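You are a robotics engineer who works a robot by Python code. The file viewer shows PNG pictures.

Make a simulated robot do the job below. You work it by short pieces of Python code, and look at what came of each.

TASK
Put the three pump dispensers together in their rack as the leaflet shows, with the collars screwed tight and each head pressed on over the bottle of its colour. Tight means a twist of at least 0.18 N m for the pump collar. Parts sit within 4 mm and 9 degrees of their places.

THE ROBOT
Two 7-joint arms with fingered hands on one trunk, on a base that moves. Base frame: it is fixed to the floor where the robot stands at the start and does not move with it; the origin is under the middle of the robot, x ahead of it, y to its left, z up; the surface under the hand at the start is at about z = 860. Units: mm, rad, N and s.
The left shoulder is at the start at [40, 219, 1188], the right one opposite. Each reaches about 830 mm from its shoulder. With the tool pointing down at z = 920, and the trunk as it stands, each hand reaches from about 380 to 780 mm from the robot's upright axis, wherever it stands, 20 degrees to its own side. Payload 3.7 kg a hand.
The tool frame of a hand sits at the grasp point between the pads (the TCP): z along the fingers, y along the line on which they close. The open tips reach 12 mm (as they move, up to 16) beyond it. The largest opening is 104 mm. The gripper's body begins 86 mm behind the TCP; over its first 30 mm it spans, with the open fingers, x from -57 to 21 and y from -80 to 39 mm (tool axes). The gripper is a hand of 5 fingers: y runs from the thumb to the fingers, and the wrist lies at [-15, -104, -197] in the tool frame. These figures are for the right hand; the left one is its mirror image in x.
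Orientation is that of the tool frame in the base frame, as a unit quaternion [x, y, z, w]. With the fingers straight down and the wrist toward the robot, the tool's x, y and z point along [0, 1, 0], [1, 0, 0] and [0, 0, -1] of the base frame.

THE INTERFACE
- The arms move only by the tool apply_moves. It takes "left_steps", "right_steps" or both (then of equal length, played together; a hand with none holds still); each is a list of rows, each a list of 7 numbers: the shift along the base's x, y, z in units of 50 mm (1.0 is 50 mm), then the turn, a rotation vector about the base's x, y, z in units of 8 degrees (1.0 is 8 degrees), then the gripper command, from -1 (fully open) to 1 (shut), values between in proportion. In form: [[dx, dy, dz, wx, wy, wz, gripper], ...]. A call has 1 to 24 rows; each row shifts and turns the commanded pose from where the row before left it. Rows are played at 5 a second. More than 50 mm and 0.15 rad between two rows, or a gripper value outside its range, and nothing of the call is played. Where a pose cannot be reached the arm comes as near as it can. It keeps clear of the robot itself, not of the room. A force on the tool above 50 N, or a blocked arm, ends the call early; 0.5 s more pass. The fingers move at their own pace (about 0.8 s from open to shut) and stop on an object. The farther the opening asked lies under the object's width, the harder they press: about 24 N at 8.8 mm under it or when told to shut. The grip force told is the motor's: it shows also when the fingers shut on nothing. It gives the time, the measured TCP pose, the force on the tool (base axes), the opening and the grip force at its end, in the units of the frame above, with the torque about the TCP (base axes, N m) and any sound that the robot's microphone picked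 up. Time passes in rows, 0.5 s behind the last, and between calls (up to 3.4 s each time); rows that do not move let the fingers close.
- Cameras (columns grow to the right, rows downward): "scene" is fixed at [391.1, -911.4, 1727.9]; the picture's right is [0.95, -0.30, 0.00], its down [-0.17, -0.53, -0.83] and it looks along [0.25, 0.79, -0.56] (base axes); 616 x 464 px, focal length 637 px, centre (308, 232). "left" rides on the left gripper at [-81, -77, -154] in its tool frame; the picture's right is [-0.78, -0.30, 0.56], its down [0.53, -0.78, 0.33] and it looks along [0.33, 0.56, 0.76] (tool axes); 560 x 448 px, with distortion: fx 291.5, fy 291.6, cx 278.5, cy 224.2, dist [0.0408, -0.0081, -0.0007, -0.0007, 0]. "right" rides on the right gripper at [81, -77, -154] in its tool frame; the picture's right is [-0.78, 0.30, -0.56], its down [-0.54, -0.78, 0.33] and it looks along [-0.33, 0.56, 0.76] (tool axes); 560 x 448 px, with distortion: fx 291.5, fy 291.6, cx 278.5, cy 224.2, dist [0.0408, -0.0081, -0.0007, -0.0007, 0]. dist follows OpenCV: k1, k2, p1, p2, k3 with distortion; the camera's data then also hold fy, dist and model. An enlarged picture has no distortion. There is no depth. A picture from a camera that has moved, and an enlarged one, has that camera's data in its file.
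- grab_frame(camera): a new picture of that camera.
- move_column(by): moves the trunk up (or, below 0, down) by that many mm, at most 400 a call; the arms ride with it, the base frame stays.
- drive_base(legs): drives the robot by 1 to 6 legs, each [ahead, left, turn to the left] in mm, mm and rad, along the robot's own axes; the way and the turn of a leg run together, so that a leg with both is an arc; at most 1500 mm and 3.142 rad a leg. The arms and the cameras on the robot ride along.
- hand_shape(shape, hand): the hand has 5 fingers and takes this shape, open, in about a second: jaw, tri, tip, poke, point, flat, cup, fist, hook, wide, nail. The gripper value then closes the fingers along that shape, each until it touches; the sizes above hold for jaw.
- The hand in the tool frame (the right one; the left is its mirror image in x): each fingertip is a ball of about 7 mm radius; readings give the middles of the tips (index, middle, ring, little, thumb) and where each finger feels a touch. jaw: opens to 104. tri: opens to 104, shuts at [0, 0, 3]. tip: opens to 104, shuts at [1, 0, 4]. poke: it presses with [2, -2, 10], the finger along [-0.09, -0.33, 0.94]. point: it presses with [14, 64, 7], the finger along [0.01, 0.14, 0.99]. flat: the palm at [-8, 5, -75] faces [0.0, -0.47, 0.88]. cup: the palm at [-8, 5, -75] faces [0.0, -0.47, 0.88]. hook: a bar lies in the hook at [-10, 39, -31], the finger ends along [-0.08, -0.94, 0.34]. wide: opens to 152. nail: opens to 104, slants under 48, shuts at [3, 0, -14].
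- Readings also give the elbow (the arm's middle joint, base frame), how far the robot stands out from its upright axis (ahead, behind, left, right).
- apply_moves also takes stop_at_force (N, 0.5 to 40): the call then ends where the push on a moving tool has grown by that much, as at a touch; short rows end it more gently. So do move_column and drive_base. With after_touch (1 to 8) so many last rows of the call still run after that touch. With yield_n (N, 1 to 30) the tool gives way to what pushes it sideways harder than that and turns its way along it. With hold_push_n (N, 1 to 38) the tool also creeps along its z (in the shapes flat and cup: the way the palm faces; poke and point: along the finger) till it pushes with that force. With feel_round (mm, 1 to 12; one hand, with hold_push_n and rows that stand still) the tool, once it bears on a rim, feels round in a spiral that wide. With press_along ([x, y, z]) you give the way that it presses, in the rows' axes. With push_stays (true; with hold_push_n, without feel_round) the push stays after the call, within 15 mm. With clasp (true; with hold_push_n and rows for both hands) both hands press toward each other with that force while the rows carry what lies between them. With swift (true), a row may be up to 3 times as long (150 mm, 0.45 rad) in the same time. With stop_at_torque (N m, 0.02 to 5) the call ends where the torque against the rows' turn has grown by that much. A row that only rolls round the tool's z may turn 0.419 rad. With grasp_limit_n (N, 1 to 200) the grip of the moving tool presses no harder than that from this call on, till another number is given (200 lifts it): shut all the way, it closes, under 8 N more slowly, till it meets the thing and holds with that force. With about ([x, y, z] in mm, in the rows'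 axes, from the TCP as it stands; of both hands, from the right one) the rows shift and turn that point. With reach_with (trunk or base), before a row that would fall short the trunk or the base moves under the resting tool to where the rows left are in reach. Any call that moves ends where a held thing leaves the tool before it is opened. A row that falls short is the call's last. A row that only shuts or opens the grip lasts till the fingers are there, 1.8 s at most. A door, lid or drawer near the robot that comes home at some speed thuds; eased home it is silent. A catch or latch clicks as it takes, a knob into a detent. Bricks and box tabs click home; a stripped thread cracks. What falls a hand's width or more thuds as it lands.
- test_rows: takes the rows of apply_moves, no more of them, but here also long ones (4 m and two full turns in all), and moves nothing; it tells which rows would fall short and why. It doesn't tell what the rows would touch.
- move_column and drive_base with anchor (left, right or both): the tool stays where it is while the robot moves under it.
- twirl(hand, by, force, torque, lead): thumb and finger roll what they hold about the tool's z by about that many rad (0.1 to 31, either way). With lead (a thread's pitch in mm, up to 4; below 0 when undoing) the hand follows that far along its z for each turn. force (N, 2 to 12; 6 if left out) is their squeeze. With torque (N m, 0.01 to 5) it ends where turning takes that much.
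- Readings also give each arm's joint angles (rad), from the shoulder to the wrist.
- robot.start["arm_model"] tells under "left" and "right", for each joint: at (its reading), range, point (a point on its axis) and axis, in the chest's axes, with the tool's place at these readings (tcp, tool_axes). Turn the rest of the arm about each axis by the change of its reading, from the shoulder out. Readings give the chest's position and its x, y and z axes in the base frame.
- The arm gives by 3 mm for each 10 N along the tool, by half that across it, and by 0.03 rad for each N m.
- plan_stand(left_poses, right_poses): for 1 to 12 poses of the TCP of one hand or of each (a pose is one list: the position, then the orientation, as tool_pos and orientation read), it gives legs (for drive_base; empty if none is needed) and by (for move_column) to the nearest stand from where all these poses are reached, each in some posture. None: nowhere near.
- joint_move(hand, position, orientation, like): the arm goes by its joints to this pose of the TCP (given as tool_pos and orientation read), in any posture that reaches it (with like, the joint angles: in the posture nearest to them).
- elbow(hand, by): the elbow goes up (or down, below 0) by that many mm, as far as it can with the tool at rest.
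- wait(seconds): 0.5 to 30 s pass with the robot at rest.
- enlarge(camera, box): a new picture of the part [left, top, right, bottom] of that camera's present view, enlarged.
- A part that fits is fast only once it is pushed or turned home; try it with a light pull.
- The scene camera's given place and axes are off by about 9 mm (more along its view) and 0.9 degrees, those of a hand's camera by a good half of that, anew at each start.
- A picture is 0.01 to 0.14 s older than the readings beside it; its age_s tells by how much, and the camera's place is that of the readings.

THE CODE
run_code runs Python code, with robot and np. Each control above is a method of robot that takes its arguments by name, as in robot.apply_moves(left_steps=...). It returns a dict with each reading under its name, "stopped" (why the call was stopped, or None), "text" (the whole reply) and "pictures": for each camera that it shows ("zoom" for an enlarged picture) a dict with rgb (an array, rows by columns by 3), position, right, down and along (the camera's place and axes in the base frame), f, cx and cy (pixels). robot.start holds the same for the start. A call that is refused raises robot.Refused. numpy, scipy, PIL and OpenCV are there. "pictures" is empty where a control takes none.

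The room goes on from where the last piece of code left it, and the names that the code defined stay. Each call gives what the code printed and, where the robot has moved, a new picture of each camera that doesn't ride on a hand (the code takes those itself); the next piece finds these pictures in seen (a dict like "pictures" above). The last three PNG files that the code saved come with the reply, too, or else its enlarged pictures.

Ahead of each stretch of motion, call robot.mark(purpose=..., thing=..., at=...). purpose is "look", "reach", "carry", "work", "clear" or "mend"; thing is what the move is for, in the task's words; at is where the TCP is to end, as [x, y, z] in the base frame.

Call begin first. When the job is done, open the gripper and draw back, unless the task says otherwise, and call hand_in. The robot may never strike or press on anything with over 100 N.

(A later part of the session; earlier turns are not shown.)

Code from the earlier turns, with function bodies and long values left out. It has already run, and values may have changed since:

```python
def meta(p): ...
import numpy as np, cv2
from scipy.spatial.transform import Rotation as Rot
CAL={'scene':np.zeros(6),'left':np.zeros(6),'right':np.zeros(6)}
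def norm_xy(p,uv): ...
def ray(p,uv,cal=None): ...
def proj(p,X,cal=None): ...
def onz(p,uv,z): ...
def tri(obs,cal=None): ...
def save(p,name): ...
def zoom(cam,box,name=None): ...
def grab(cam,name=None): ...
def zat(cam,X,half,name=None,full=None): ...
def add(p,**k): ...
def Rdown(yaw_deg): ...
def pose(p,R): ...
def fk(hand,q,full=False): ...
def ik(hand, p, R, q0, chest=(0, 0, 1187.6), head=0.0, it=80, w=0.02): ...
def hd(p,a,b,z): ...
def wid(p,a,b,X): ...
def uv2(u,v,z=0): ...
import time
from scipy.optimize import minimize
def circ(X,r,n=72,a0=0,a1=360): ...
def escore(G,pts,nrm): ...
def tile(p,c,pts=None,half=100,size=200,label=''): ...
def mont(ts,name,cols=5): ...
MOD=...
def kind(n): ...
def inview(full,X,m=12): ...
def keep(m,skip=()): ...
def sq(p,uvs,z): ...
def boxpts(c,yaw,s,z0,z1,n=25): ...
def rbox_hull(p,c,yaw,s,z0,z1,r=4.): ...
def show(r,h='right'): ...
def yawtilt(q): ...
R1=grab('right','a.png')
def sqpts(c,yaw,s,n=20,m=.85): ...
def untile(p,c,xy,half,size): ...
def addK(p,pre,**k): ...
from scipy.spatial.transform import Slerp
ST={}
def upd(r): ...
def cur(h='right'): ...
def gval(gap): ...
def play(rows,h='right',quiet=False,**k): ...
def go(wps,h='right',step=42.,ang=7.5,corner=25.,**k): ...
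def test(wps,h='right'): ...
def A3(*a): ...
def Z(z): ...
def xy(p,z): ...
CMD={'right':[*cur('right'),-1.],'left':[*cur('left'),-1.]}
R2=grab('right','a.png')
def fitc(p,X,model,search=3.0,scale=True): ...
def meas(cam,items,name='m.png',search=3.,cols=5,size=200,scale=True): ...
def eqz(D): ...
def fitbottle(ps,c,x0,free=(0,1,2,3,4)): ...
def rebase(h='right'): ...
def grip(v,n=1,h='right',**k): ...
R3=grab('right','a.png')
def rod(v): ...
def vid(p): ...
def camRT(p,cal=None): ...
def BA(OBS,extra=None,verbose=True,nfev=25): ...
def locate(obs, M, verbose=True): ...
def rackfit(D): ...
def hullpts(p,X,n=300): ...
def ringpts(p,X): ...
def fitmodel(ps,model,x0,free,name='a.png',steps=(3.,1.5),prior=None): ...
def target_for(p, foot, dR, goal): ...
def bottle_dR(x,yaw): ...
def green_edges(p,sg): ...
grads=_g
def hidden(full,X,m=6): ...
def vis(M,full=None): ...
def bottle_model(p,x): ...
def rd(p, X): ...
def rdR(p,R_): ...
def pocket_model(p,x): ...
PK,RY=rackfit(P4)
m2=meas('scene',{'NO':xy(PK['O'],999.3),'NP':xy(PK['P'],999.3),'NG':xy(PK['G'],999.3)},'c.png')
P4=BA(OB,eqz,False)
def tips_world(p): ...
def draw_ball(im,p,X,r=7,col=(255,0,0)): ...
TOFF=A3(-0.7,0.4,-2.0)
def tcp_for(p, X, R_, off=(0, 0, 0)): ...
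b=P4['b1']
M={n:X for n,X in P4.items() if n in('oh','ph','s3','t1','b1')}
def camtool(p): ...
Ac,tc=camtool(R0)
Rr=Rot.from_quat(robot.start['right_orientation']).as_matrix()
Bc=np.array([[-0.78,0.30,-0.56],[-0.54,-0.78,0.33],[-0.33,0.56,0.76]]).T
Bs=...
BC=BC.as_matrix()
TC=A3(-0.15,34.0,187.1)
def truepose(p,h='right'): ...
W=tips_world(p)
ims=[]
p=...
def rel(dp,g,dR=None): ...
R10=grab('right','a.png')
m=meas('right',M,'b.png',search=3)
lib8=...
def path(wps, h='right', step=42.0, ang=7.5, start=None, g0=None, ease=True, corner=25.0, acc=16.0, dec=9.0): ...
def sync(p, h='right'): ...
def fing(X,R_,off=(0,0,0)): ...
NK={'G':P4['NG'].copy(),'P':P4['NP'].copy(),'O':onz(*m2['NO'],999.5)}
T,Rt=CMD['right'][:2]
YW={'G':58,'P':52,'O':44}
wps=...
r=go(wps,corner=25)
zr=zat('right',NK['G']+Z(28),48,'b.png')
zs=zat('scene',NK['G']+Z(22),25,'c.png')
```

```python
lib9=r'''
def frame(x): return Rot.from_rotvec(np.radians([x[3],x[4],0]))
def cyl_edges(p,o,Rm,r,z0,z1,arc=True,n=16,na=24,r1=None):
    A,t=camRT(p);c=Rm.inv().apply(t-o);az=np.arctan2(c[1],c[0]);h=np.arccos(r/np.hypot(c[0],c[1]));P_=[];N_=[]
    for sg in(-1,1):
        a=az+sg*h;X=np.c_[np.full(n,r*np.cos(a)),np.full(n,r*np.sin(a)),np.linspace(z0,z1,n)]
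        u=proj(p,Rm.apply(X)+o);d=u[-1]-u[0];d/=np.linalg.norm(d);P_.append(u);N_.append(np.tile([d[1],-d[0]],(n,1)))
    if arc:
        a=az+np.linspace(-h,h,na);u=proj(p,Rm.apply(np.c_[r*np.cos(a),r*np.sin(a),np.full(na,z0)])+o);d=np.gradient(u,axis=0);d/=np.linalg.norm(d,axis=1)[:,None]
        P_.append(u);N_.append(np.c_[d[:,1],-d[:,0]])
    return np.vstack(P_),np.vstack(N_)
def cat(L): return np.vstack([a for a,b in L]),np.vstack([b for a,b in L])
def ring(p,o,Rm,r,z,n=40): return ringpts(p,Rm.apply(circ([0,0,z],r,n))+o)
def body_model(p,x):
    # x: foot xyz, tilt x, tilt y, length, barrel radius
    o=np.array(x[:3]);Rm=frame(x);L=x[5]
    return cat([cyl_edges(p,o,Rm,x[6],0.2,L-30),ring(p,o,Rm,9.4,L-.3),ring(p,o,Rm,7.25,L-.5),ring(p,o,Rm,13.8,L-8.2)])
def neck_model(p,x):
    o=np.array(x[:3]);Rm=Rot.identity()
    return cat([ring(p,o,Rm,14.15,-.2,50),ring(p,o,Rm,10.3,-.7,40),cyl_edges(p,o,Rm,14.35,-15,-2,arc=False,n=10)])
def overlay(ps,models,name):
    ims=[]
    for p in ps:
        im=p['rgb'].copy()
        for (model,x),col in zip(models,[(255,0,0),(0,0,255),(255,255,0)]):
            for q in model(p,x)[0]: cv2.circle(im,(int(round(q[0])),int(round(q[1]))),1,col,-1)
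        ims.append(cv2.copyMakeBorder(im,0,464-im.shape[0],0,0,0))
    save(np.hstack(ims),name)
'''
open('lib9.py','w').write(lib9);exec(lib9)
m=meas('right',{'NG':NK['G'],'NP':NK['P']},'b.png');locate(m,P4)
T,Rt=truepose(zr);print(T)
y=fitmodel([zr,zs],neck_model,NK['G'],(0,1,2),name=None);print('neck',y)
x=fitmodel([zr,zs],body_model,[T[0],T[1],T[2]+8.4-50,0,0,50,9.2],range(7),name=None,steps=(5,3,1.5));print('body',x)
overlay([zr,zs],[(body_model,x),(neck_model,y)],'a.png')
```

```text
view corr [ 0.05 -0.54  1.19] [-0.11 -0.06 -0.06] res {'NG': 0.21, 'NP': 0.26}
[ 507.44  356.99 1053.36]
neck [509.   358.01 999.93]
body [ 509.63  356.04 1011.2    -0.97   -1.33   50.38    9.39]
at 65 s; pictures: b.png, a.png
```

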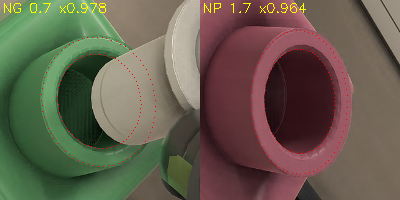

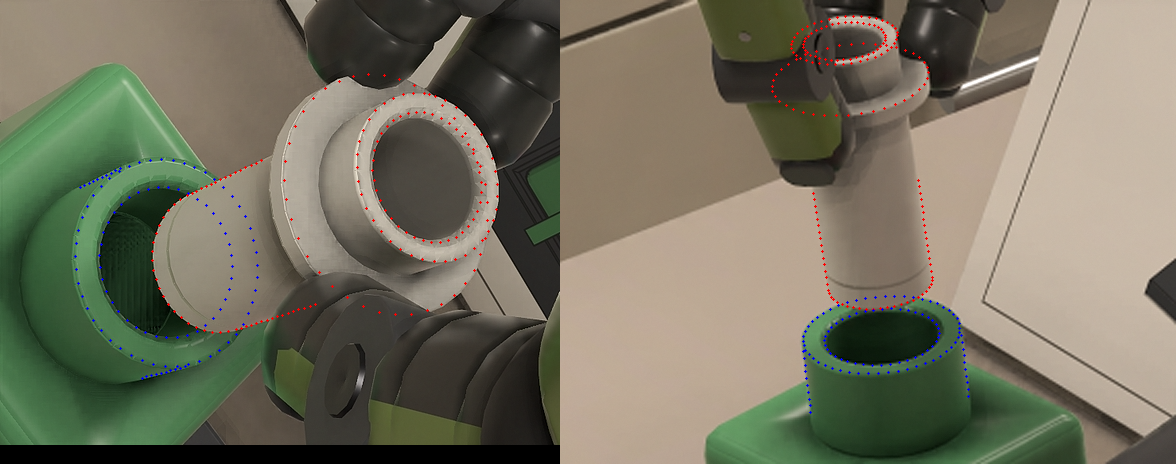

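```python
def aligned(p,x,goal):
    T,R_=truepose(p);dR=frame(x).inv();return np.array(goal,float)+dR.apply(T-np.array(x[:3])),dR*R_
MOD['n']=[(14.15,-.2),(10.3,-.7)]
sync(zr);T,Rt=aligned(zr,x,y+Z(4));print(T)
rows=path([(T,Rt,1),(T-Z(41.5),Rt,1)],step=5,corner=1,ease=False)
r=play(rows,stop_at_force=3)
zr=zat('right',NK['G']+Z(5),48,'b.png');zs=zat('scene',NK['G']+Z(5),25,'c.png');print(truepose(zr)[0],r['right_touch'])
```

```text
[ 507.79  358.24 1046.15]
t 67.5 stop None pos [509.8, 359.2, 1003.4] yaw 58.1 tilt 1.56 F [1.4, -0.1, 0.3] M [0.01, -0.02, 0.01] gap 18.2 6.1
[ 507.83  358.22 1004.26] [[4.7, 12.7, 3.7], [-6.0, 11.7, 4.8], None, None, [0.8, -13.1, 3.2]]
at 67 s; pictures: scene, b.png, c.png
```

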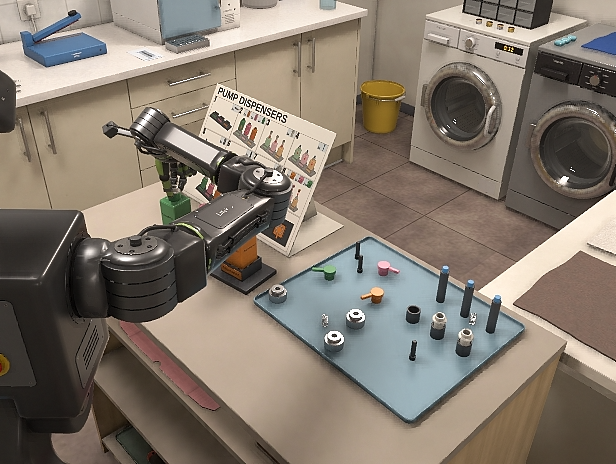

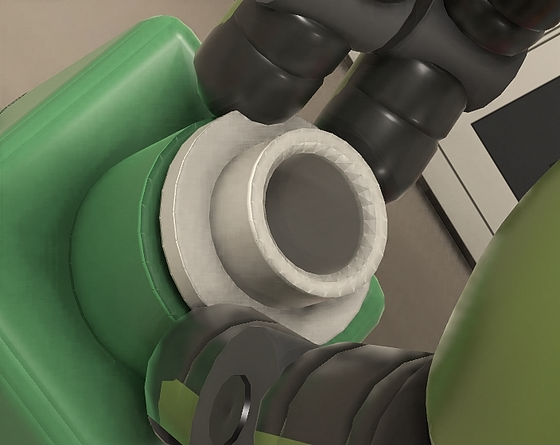

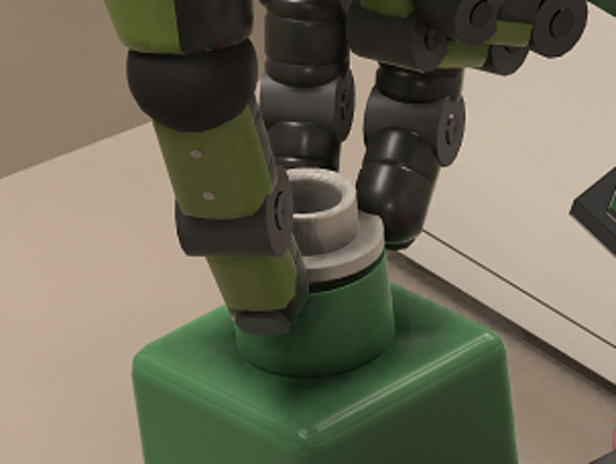

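```python
def look(M,names=None,name='b.png',search=3,skip=()):
    full=grab('right');V_=vis({n:X for n,X in M.items() if names is None or n in names},full)
    m=meas('right',V_,name,search=search)
    good={n:o for n,o in m.items() if n not in skip and abs(o[0]['_s']-1)<.05}
    if good: locate(good,M)
    return full,m
MAP={n:X.copy() for n,X in P4.items() if n[0]!='K' and n not in('gn','pn','on','b1','NG','NP')}
sync(zr);T,Rt=CMD['right'][:2];b=MAP['b2']
robot.mark(purpose='clear',thing='pump body',at=list(T+Z(45)))
r=grip(gval(42))
robot.mark(purpose='reach',thing='pump body',at=list(xy(b,910)))
r=go([(T+Z(50),Rt,gval(44)),(A3(680,140,1060),Rdown(32),gval(44)),(xy(b,975)-[15,-10,0],Rdown(-3),gval(44)),(fing(b+Z(18),Rdown(-3),(0,0,3.1)),Rdown(-3),gval(44))],corner=25)
full,m=look(MAP);save(full,'a.png');print(truepose(full)[0],onz(*m['b2'],b[2]),b)
zat('scene',NK['G']+Z(5),25,'c.png')
```

```text
t 69.0 stop None pos [510.2, 358.5, 1003.6] yaw 58.1 tilt 1.75 F [0.2, -0.5, -0.8] M [-0.01, 0.01, 0.02] gap 42.4 0.0
t 74.4 stop None pos [939.8, -116.8, 935.6] yaw -2.9 tilt 0.23 F [-0.2, 0.2, 1.0] M [-0.02, -0.03, 0.03] gap 43.0 0.1
view corr [ 0.02 -0.2  -0.34] [-0.01  0.    0.  ] res {'b2': 0.04, 't1': 0.08, 't2': 0.02}
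[ 940.   -116.95  936.96] [ 939.56 -119.5   918.51] [ 939.58 -119.46  918.51]
at 74 s; pictures: scene, b.png, a.png, c.png
```

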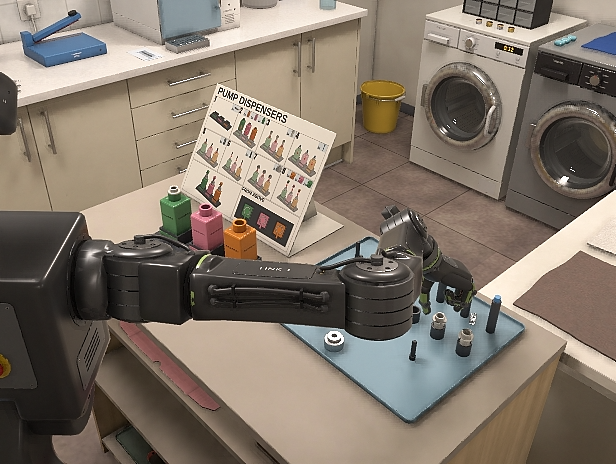

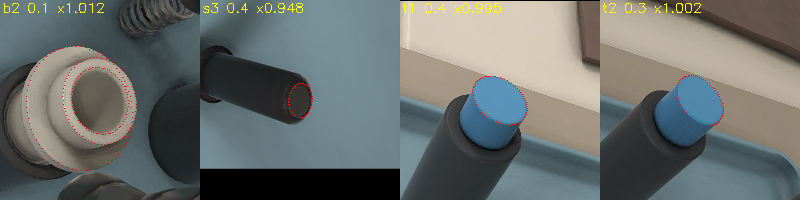

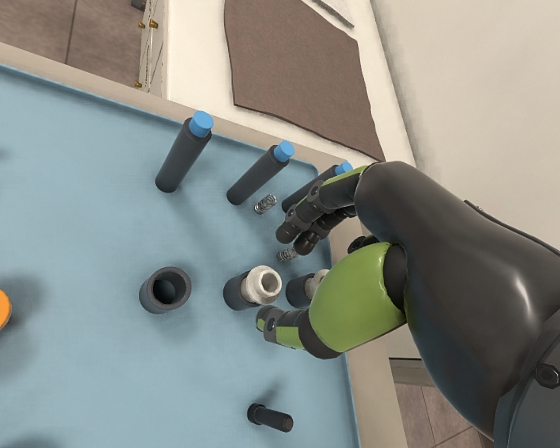

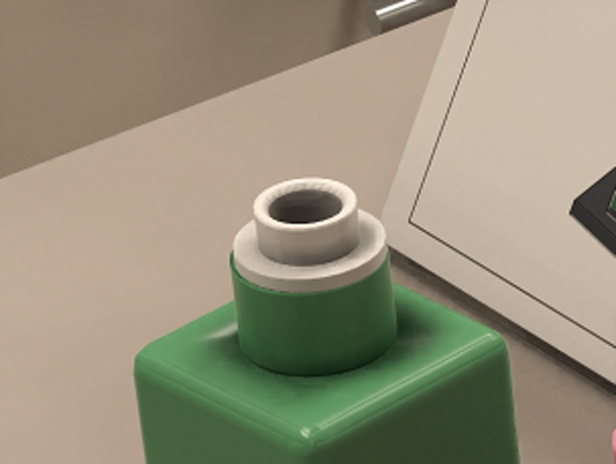

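```python
MOD['s']=[(3.2,0)]
full,m=look(MAP);print(truepose(full)[0],CMD['right'][0])
spz2=zoom('right',[235,180,325,275],'c.png')
sync(full);Rt=Rdown(-3);T=fing(b-Z(10),Rt,(0,-0.6,3.1));print(T)
r=go([(T+Z(12),Rt,gval(42)),(T,Rt,gval(38))],step=12,corner=4)
full,m=look(MAP);print(truepose(full)[0])
```

```text
view corr [ 0.19 -0.25 -0.52] [-0.   -0.02  0.02] res {'b2': 0.07, 's3': 0.08, 't1': 0.05, 't2': 0.02}
[ 940.16 -117.    936.79] [ 939.22 -118.74  937.61]
[ 939.82 -118.77  909.61]
t 75.5 stop None pos [940.2, -118.3, 909.3] yaw -2.9 tilt 0.11 F [-0.5, 0.2, -0.3] M [0.04, -0.01, 0.05] gap 38.2 0.1
view corr [-0.83 -0.14 -0.39] [-0.02 -0.03  0.03] res {'b2': 0.14, 's3': 0.05, 't1': 0.06, 't2': 0.03, 't3': 0.03}
[ 940.36 -118.09  909.98]
at 75 s; pictures: scene, c.png, b.png
```

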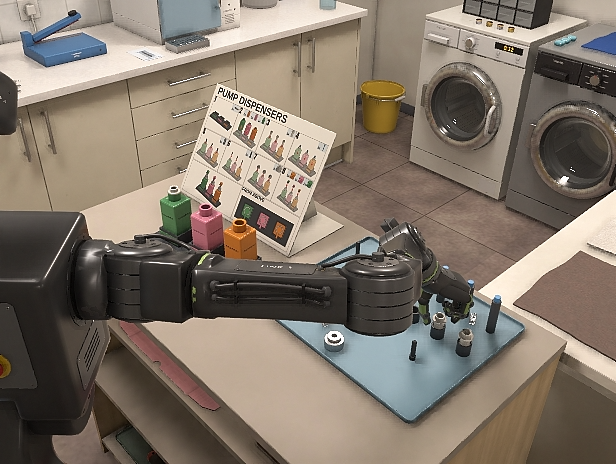

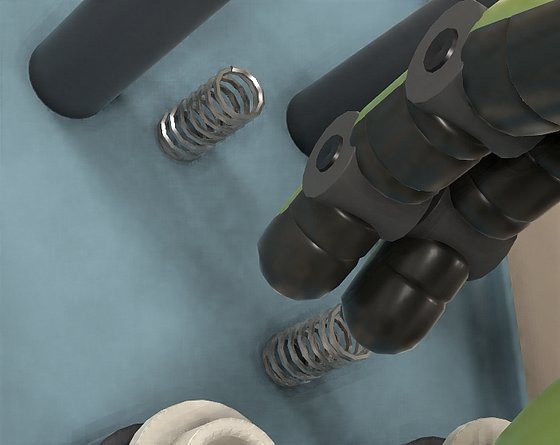

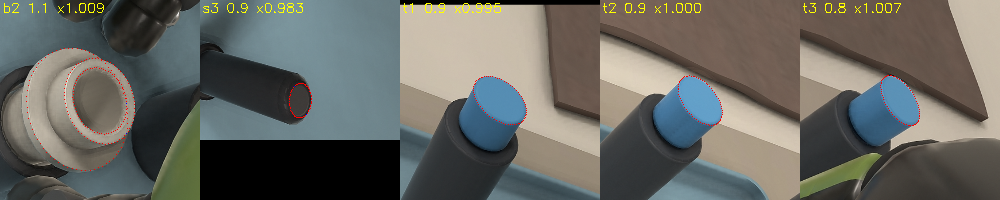

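```python
def carry_body(key,full):
    r=grip(1,1,grasp_limit_n=6);print(r['right_touch'])
    assert 15<r['right_finger_gap']<25
    sync(full);T,Rt=CMD['right'][:2];Rk=Rdown(YW[key])
    mid=(T+NK[key])/2;mid[2]=1075
    robot.mark(purpose='carry',thing='pump body',at=list(xy(NK[key],1003)))
    r=go([(T+Z(35),Rt,1,14),(T+Z(95),Rt,1),(mid,Slerp([0,1],Rot.concatenate([Rt,Rk]))(.5),1),(xy(NK[key],1078),Rk,1),(xy(NK[key],1049),Rk,1)],corner=25);print(r['right_touch'],r['right_joint angles'])
    return fit_body(key)
def fit_body(key):
    zr=zat('right',NK[key]+Z(26),48);zs=zat('scene',NK[key]+Z(22),25)
    y=fitmodel([zr],neck_model,xy(NK[key],999.8),(0,1),name=None);
    y=fitmodel([zr,zs],neck_model,y,(0,1,2),name=None);print('neck',y)
    T,Rt=truepose(zr);print(T)
    x=fitmodel([zr,zs],body_model,[T[0]+1,T[1]-1,T[2]-42,0,0,50.4,9.39],range(5),name=None,steps=(5,3,1.5));print('body',x)
    overlay([zr,zs],[(body_model,x),(neck_model,y)],'a.png');return zr,x,y
zr,x,y=carry_body('P',full)
```

```text
t 76.8 stop None pos [940.1, -118.1, 909.7] yaw -3.0 tilt 0.16 F [-0.1, 0.2, -0.6] M [0.03, 0.01, 0.0] gap 20.4 4.1
[[5.9, 12.0, 4.1], [-4.9, 11.6, 4.1], None, None, [0.9, -13.4, 2.8]]
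t 82.2 stop None pos [564.7, 272.8, 1047.5] yaw 52.2 tilt 0.26 F [-0.2, 0.0, -0.5] M [-0.01, 0.0, 0.0] gap 19.6 6.3
[[6.0, 12.3, 4.3], [-5.6, 11.1, 4.2], None, None, [0.2, -13.4, 3.1]] [1.412, 0.787, -1.183, 1.834, -2.244, 1.681, -1.918]
neck [564.54 274.74 999.42]
[ 564.47  273.41 1046.84]
body [ 565.26  272.05 1006.56   -0.31   -2.     50.4     9.39]
at 82 s; pictures: scene, a.png
```

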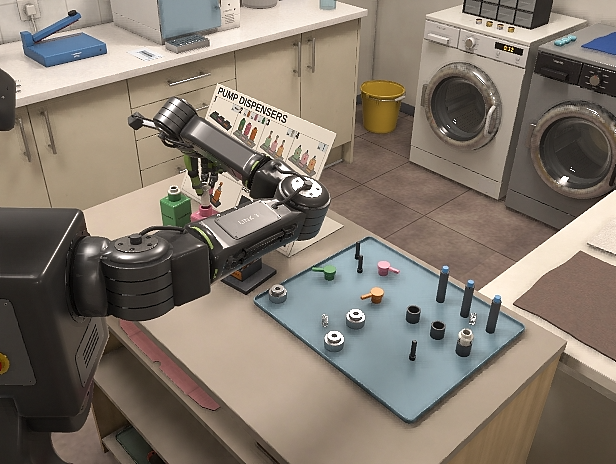

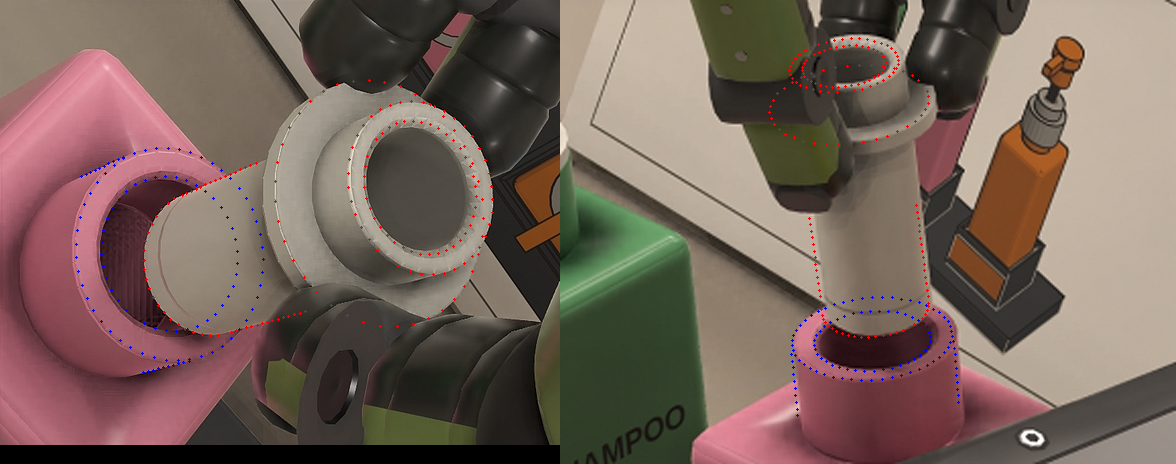

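```python
def tie(zr,zs,model,X,z):
    v=vid(zr);CAL[v]=np.zeros(6)
    ys=fitmodel([zs],model,xy(X,z),(0,1),name=None);yr=fitmodel([zr],model,xy(X,z),(0,1),name=None)
    CAL[v]=np.r_[ys-yr,0,0,0];print('tie',ys,ys-yr);return ys
def fit_body(key):
    zr=zat('right',NK[key]+Z(26),48);zs=zat('scene',NK[key]+Z(22),25)
    y=tie(zr,zs,neck_model,NK[key],999.8)
    T,Rt=truepose(zr);print(T)
    x=fitmodel([zr,zs],body_model,[T[0]+1,T[1]-1,T[2]-41,0,0,50.4,9.39],range(5),name=None,steps=(5,3,1.5));print('body',x)
    overlay([zr,zs],[(body_model,x),(neck_model,y)],'a.png');return zr,x,y
zr,x,y=fit_body('P')
def insert_body(zr,x,y):
    sync(zr);T,Rt=aligned(zr,x,y+Z(3));print(T)
    rows=path([(T,Rt,1,3),(T-Z(41),Rt,1)],step=5,corner=1,ease=False)
    r=play(rows,stop_at_force=3)
    zr=zat('right',y+Z(5),48,'b.png');zs=zat('scene',y+Z(5),25,'c.png');print(truepose(zr)[0],r['right_touch']);return zr
assert np.hypot(x[0]-565.3,x[1]-272)<2
zr=insert_body(zr,x,y)
```

```text
tie [565.19 274.35 999.8 ] [ 1.58 -0.28  0.  ]
[ 566.05  273.13 1046.84]
body [ 566.3   271.69 1007.18   -0.39   -1.92   50.4     9.39]
[ 566.28  275.53 1042.45]
t 85.3 stop stopped in row 12 (right hand): the force on the tool changed by as much as was asked; the commanded pose now lies on the row's line, as far along as the tool got pos [564.2, 275.9, 1007.0] yaw 51.9 tilt 1.64 F [0.3, -0.2, 1.5] M [0.06, -0.02, 0.02] gap 19.9 6.0
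[ 564.91  275.8  1007.41] [[6.6, 12.5, 3.6], [-5.5, 11.5, 5.9], None, None, [1.0, -13.4, 2.9]]
at 85 s; pictures: scene, a.png, b.png, c.png
```

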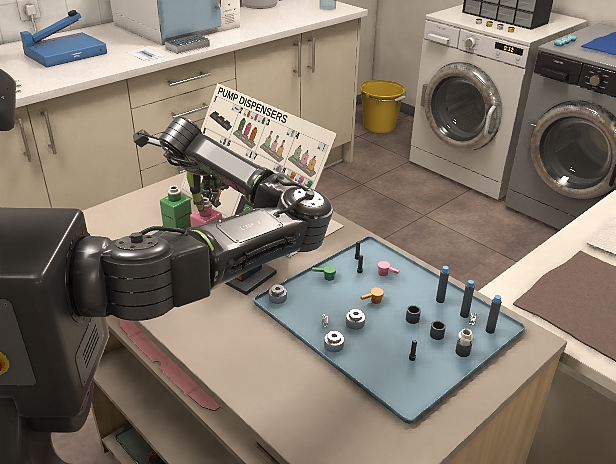

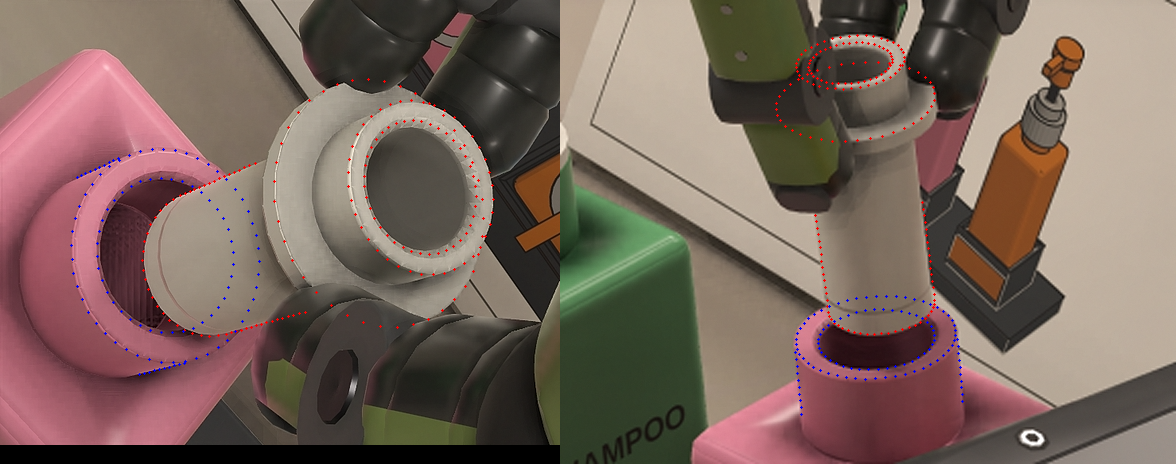

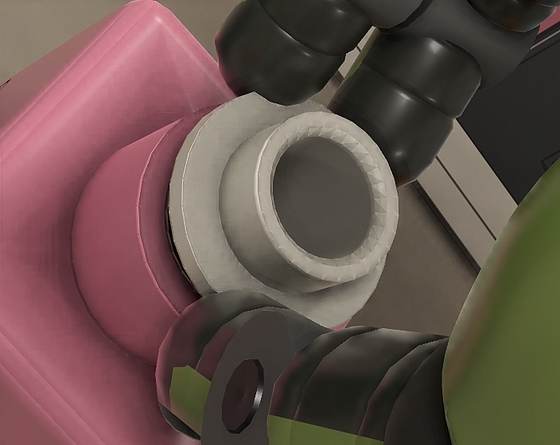

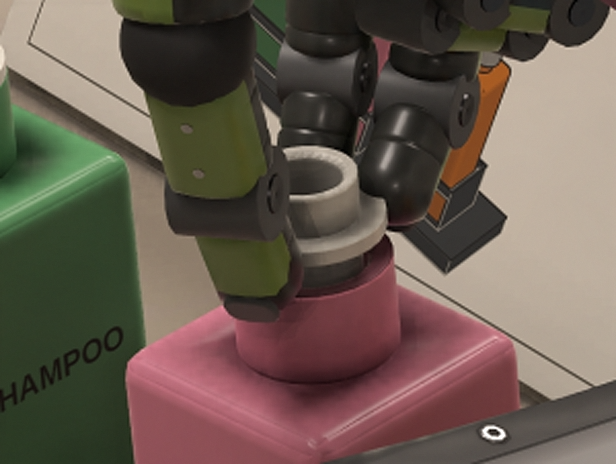

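```python
MAP.pop('b2');sync(zr);T,Rt=CMD['right'][:2];b=MAP['b3'];Rb=Rdown(-10)
robot.mark(purpose='clear',thing='pump body',at=list(T+Z(45)))
r=grip(gval(42))
robot.mark(purpose='reach',thing='pump body',at=list(xy(b,910)))
r=go([(T+Z(50),Rt,gval(44)),(A3(720,90,1060),Rdown(25),gval(44)),(xy(b,975)-[15,-10,0],Rb,gval(44)),(fing(b+Z(18),Rb,(0,0,3.1)),Rb,gval(44))],corner=25)
full,m=look(MAP);save(full,'a.png');print(truepose(full)[0],onz(*m['b3'],b[2]),b)
spz3=zat('right',A3(1005,-130,880),45,'c.png')
```

```text
t 86.8 stop None pos [563.9, 275.9, 1006.5] yaw 52.2 tilt 1.67 F [0.6, 0.4, 0.2] M [0.02, 0.01, 0.0] gap 41.3 0.0
t 91.8 stop None pos [964.3, -175.0, 937.8] yaw -10.2 tilt 0.23 F [-0.1, 1.1, 0.1] M [0.01, -0.01, 0.0] gap 42.7 0.1
view corr [0.56 0.32 0.58] [ 0.03 -0.06 -0.  ] res {'b3': 0.07, 't1': 0.06, 't2': 0.05, 't3': 0.12}
[ 964.56 -176.18  937.73] [ 964.87 -176.2   918.5 ] [ 964.86 -176.12  918.5 ]
at 92 s; pictures: scene, b.png, a.png, c.png
```

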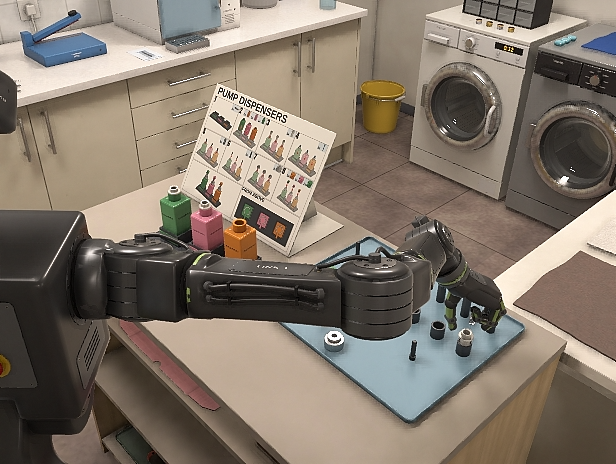

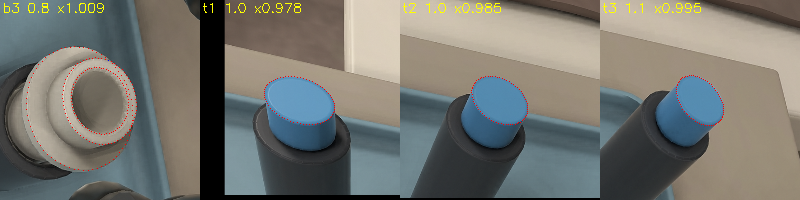

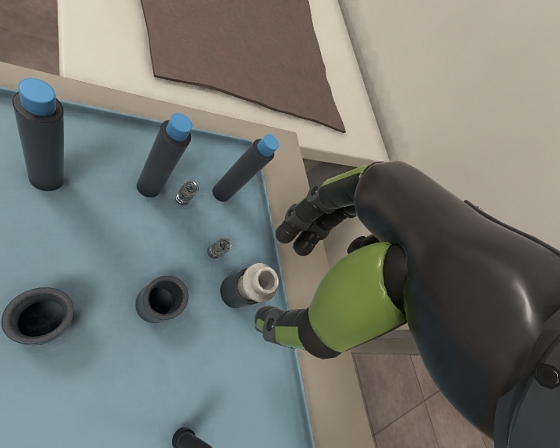

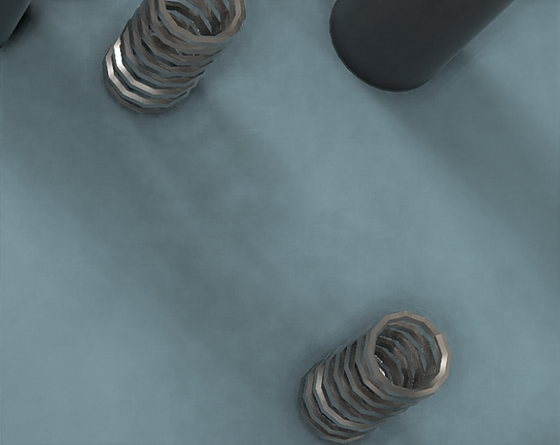

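```python
sp3z=zat('right',onz(spz3,(408,353),892)-Z(10),45);sp2z=zat('right',onz(spz2,(240,92),892)-Z(10),45)
save(np.hstack([sp2z['rgb'],sp3z['rgb']]),'c.png')
sync(full);T=fing(b-Z(10),Rb,(0,-0.6,3.1));print(T)
r=go([(T+Z(12),Rb,gval(42)),(T,Rb,gval(38))],step=12,corner=4)
full,m=look(MAP);print(truepose(full)[0])
assert np.linalg.norm(truepose(full)[0]-T)<2
zr,x,y=carry_body('O',full)
save(np.hstack([sp2z['rgb'],sp3z['rgb']]),'c.png')
```

```text
[ 965.18 -175.47  909.6 ]
t 92.9 stop None pos [965.1, -175.5, 907.5] yaw -9.8 tilt 0.41 F [-0.1, 0.1, -0.6] M [0.0, 0.01, 0.02] gap 38.2 0.0
view corr [0.08 0.45 0.88] [-0.   -0.04  0.04] res {'b3': 0.05, 't1': 0.05, 't2': 0.06, 't3': 0.08}
[ 964.98 -175.59  909.5 ]
t 94.4 stop None pos [965.2, -175.5, 907.8] yaw -9.8 tilt 0.41 F [0.2, 1.1, -0.5] M [0.01, -0.03, 0.0] gap 18.3 5.3
[[7.7, 11.3, 3.9], [-6.1, 10.2, 3.8], None, None, [0.6, -14.0, 3.5]]
t 99.6 stop None pos [620.4, 192.1, 1049.1] yaw 43.8 tilt 0.26 F [0.5, -0.3, -0.5] M [0.01, -0.02, -0.01] gap 19.4 5.5
[[8.5, 12.1, 3.9], [-6.2, 10.2, 4.2], None, None, [1.7, -13.1, 3.4]] [1.353, 1.054, -1.094, 2.049, -2.192, 1.744, -1.847]
tie [621.14 191.11 999.8 ] [ 1.22 -0.29  0.  ]
[ 620.57  191.6  1048.88]
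body [ 619.84  192.16 1008.33   -0.42    3.45   50.4     9.39]
at 100 s; pictures: scene, b.png, a.png, c.png
```

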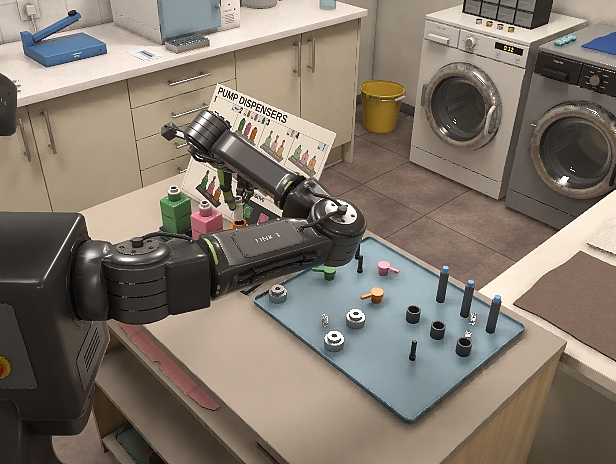

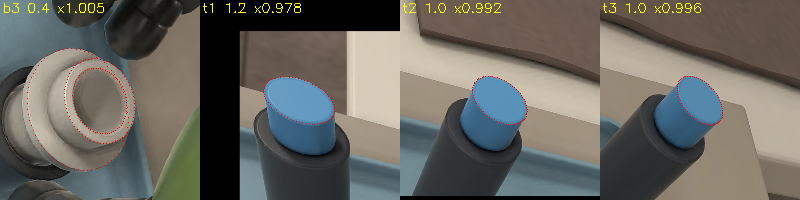

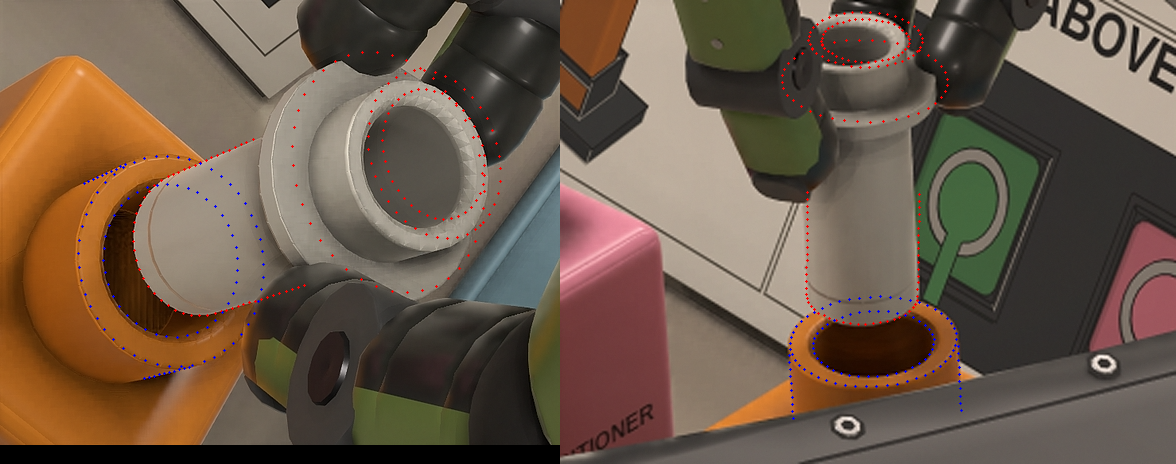

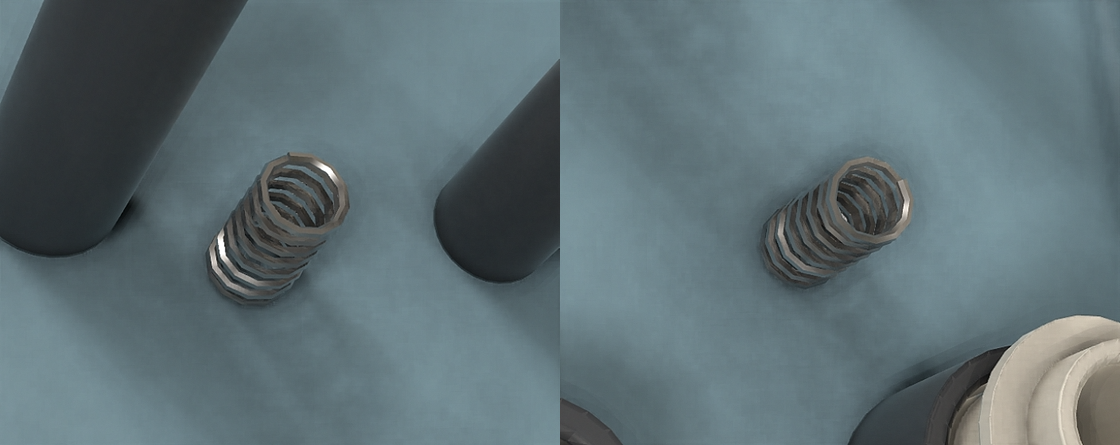

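```python
def multifit(ps,model,x0,free,spread,n=4000,top=8,sg=2.5,final=1.5,seed=0):
    rng=np.random.default_rng(seed);x0=np.array(x0,float);free=list(free);spread=np.array(spread,float)
    def run(x,Gs,it):
        def full(y): z=x.copy();z[free]=y;return z
        f=lambda y:-sum(escore(G,*model(p,full(y))) for p,G in zip(ps,Gs))
        y0=x[free];s=minimize(f,y0,method='Nelder-Mead',options=dict(initial_simplex=np.vstack([y0,y0+np.diag(spread)*.3]),maxfev=it,xatol=.03));return s.fun,full(s.x)
    Gs=[grads(p,sg*1.6) for p in ps];c=[]
    for i in range(n):
        x=x0.copy();x[free]+=rng.uniform(-1,1,len(free))*spread;c.append((-sum(escore(G,*model(p,x)) for p,G in zip(ps,Gs)),i,x))
    c.sort();Gs=[grads(p,sg) for p in ps];c=sorted([run(x,Gs,60*len(free)) for _,_,x in c[:top]],key=lambda a:a[0])
    Gs=[grads(p,final) for p in ps];c=sorted([run(x,Gs,100*len(free)) for _,x in c[:3]],key=lambda a:a[0]);return c[0][1]
zs=zat('scene',NK['O']+Z(22),25);t0=time.time()
x=multifit([zr,zs],body_model,x*[1,1,1,0,0,1,1],range(5),[1.5,1.5,1.5,4,4],n=1500);print(x,time.time()-t0)
overlay([zr,zs],[(body_model,x),(neck_model,y)],'a.png')
```

```text
[ 620.13  192.19 1008.38    0.13   -0.11   50.4     9.39] 10.688720464706421
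at 100 s; pictures: a.png
```

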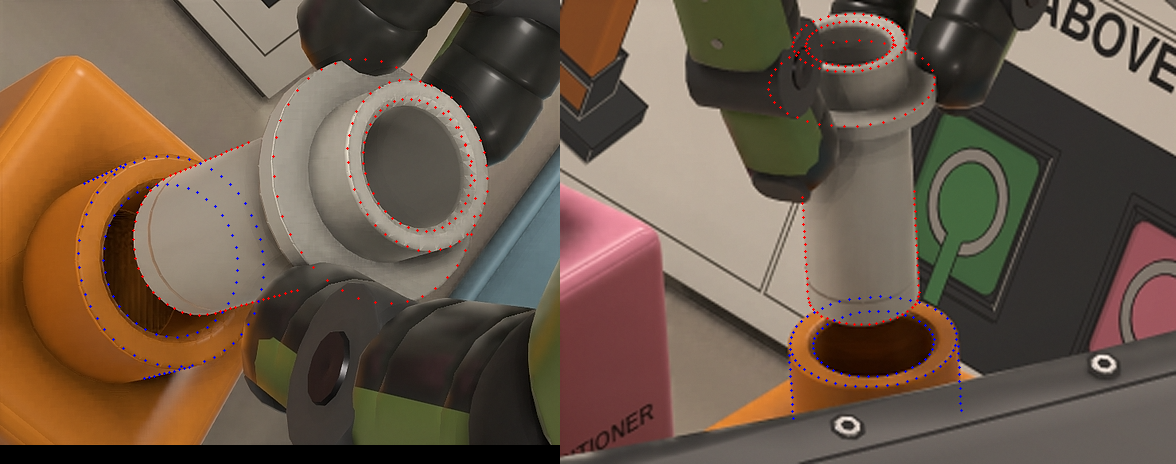

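```python
zr=insert_body(zr,x,y-[0.3,0,0])
m=meas('scene',{'t1':MAP['t1'],'t2':MAP['t2'],'t3':MAP['t3']},'a.png')
szs=zoom('scene',[440,295,500,350],'c.png')
```

```text
[ 621.35  190.6  1043.31]
t 102.2 stop None pos [622.2, 190.2, 1002.0] yaw 43.8 tilt 0.41 F [0.2, 1.0, 1.5] M [0.02, 0.01, -0.02] gap 18.7 5.9
[ 622.04  190.38 1003.13] [[8.4, 11.5, 4.5], [-6.1, 11.0, 3.9], None, None, [1.1, -12.5, 2.5]]
at 102 s; pictures: scene, b.png, a.png, c.png
```

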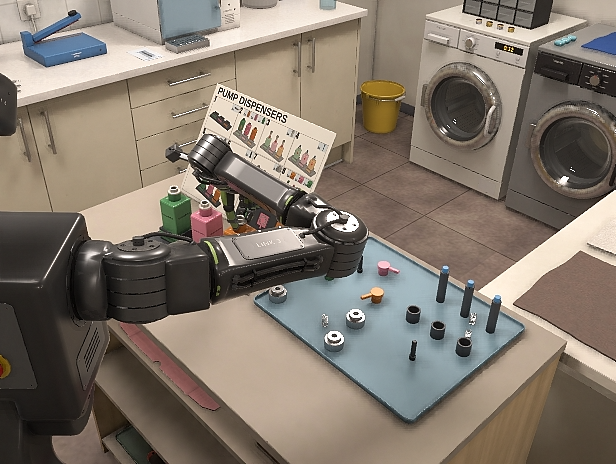

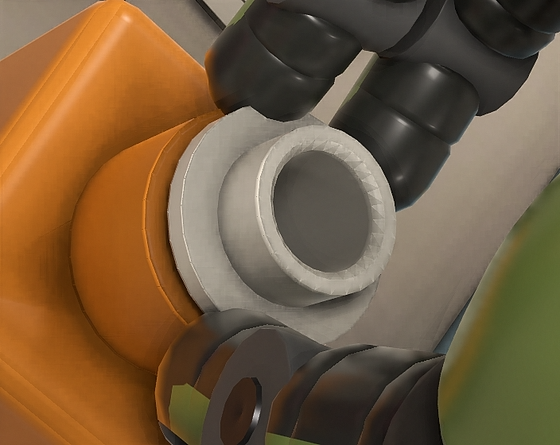

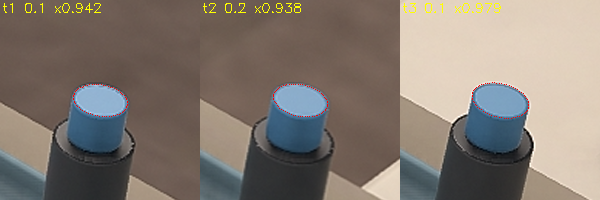

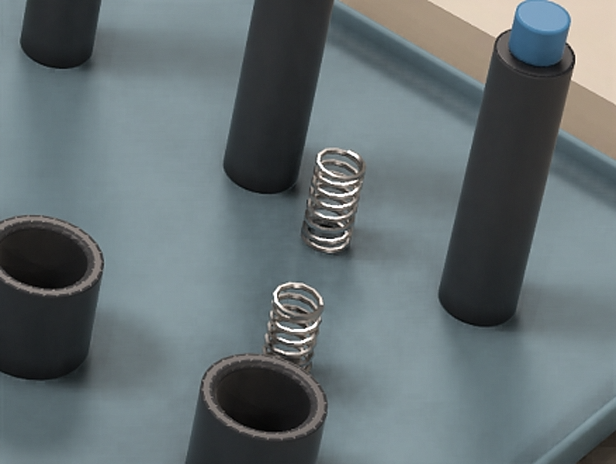

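```python
MAP.pop('b3');sync(zr);T,Rt=CMD['right'][:2];b=MAP['t1'];Rb=Rdown(5);print(b)
robot.mark(purpose='clear',thing='pump body',at=list(T+Z(45)))
r=grip(gval(42))
robot.mark(purpose='reach',thing='dip tube',at=list(xy(b,953)))
r=go([(T+Z(45),Rt,gval(42)),(A3(800,70,1045),Rdown(24),gval(32)),(xy(b,1005)-[12,-6,0],Rb,gval(26)),(fing(b+Z(16),Rb,(0,0,3.6)),Rb,gval(26))],corner=25)
full,m=look(MAP);save(full,'a.png');print(truepose(full)[0],onz(*m['t1'],b[2]),b,r['right_fingertips'])
BT={k:xy(NK[k],1011.0) for k in NK}
m2=meas('scene',{'B'+k:X for k,X in BT.items()},'c.png')
for k in BT: BT[k]=onz(*m2['B'+k],1011.0)
print(BT)
```

```text
[996.34 -26.11 954.54]
t 103.7 stop None pos [622.3, 189.9, 1001.8] yaw 43.8 tilt 0.41 F [-0.4, -0.3, -0.2] M [-0.01, 0.02, -0.01] gap 41.2 0.0
t 108.0 stop None pos [996.9, -25.9, 970.1] yaw 5.4 tilt 0.11 F [0.0, 0.1, -0.7] M [-0.03, 0.01, 0.02] gap 26.9 0.0
view corr [ 0.17  0.38 -0.08] [ 0.01 -0.    0.  ] res {'t1': 0.04}
[995.94 -26.48 970.81] [996.33 -26.16 954.54] [996.34 -26.11 954.54] [[7.2, 19.4, 4.6], [-8.9, 20.6, 3.3], [-25.6, -7.4, -55.1], [-36.8, -8.0, -61.8], [0.2, -21.8, 3.4]]
{'G': array([ 509.15,  357.17, 1011.  ]), 'P': array([ 563.89,  274.08, 1011.  ]), 'O': array([ 621.77,  189.67, 1011.  ])}
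at 108 s; pictures: scene, b.png, a.png, c.png
```

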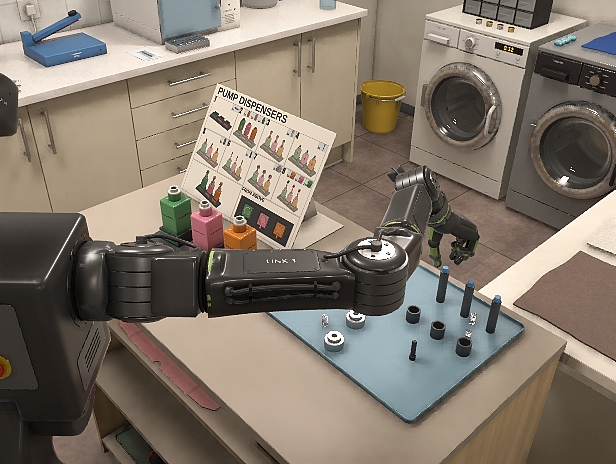

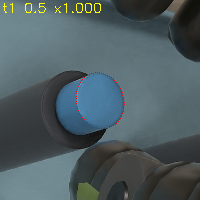

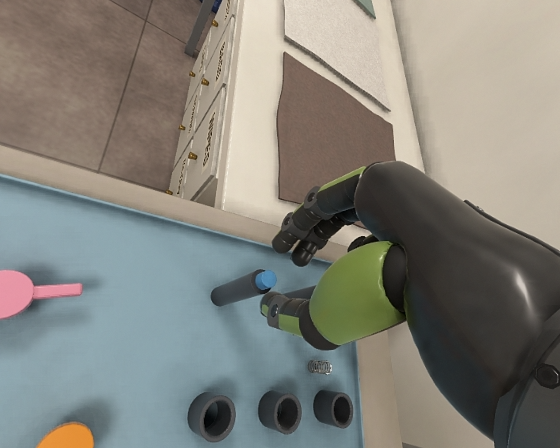

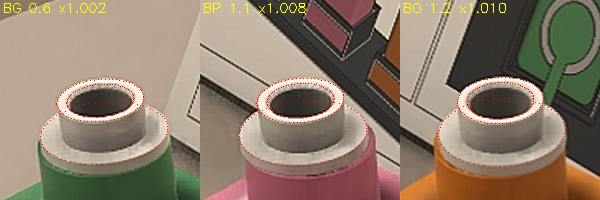

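```python
sync(full);T=fing(b-Z(3.1),Rb,(0.0,0.3,3.6));print(T)
r=go([(T,Rb,gval(23))],step=10,corner=4)
full,m=look(MAP);print(truepose(full)[0])
assert np.linalg.norm(truepose(full)[0]-T)<1.6
r=grip(1,1,grasp_limit_n=5);print(r['right_touch'],r['right_fingertips'])
zat('right',b-Z(5),30,'a.png');zat('scene',b-Z(5),20,'c.png')
```

```text
[995.58 -25.48 953.04]
t 109.1 stop None pos [995.6, -25.5, 953.8] yaw 5.4 tilt 0.11 F [0.5, 0.0, 0.0] M [0.02, 0.04, -0.03] gap 21.9 0.0
view corr [ 0.44 -0.09  0.3 ] [-0. -0.  0.] res {'t1': 0.05}
[995.45 -24.48 954.03]
t 110.6 stop None pos [995.5, -25.5, 954.2] yaw 5.4 tilt 0.11 F [-1.0, -0.6, 0.9] M [-0.01, 0.02, 0.01] gap 2.3 3.2
[[4.1, 3.3, 3.9], [-5.7, 6.2, 4.1], None, None, [0.0, -3.6, 3.8]] [[9.2, 7.8, 3.7], [-8.7, 9.3, 3.6], [-25.1, -7.7, -59.7], [-36.1, -8.3, -66.0], [0.5, -9.9, 3.8]]
at 111 s; pictures: scene, b.png, a.png, c.png
```

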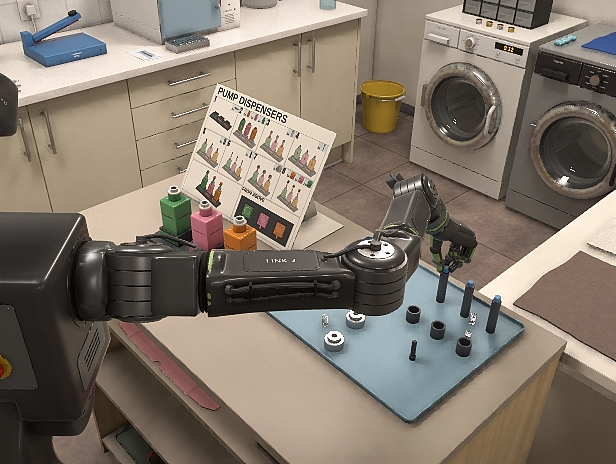

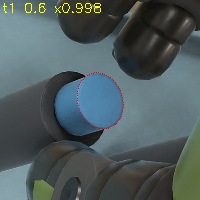

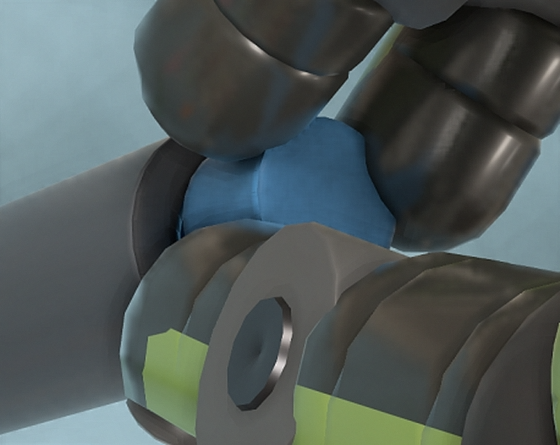

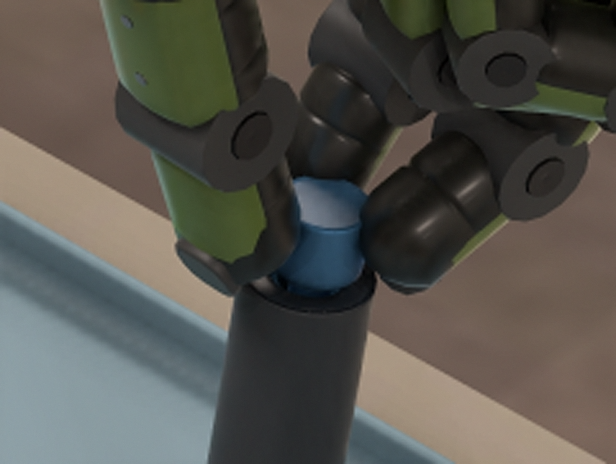

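```python
def carry_tube(key,full,zh=1108):
    sync(full);T,Rt=CMD['right'][:2];Rk=Rdown(YW[key])
    mid=(T+BT[key])/2;mid[2]=1115
    robot.mark(purpose='carry',thing='dip tube',at=list(xy(BT[key],1020)))
    r=go([(T+Z(80),Rt,1,20),(T+Z(135),Rt,1),(mid,Slerp([0,1],Rot.concatenate([Rt,Rk]))(.5),1),(xy(BT[key],1125),Rk,1),(xy(BT[key],zh),Rk,1)],corner=20);print(r['right_touch'],r['right_joint angles'])
    zr=zat('right',BT[key]+Z(45),55);zs=zat('scene',BT[key]+Z(42),34)
    return zr,zs
zr,zs=carry_tube('G',full)
save(zr,'a.png');save(zs,'b.png')
```

```text
t 116.5 stop None pos [509.0, 356.1, 1105.6] yaw 57.8 tilt 0.23 F [0.2, -0.6, -0.1] M [-0.01, 0.0, -0.03] gap 3.7 3.9
[[4.0, 4.0, 4.3], [-6.5, 5.8, 3.6], None, None, [0.0, -3.9, 2.2]] [1.525, 0.473, -1.131, 1.482, -2.265, 1.696, -2.091]
at 117 s; pictures: scene, a.png, b.png
```

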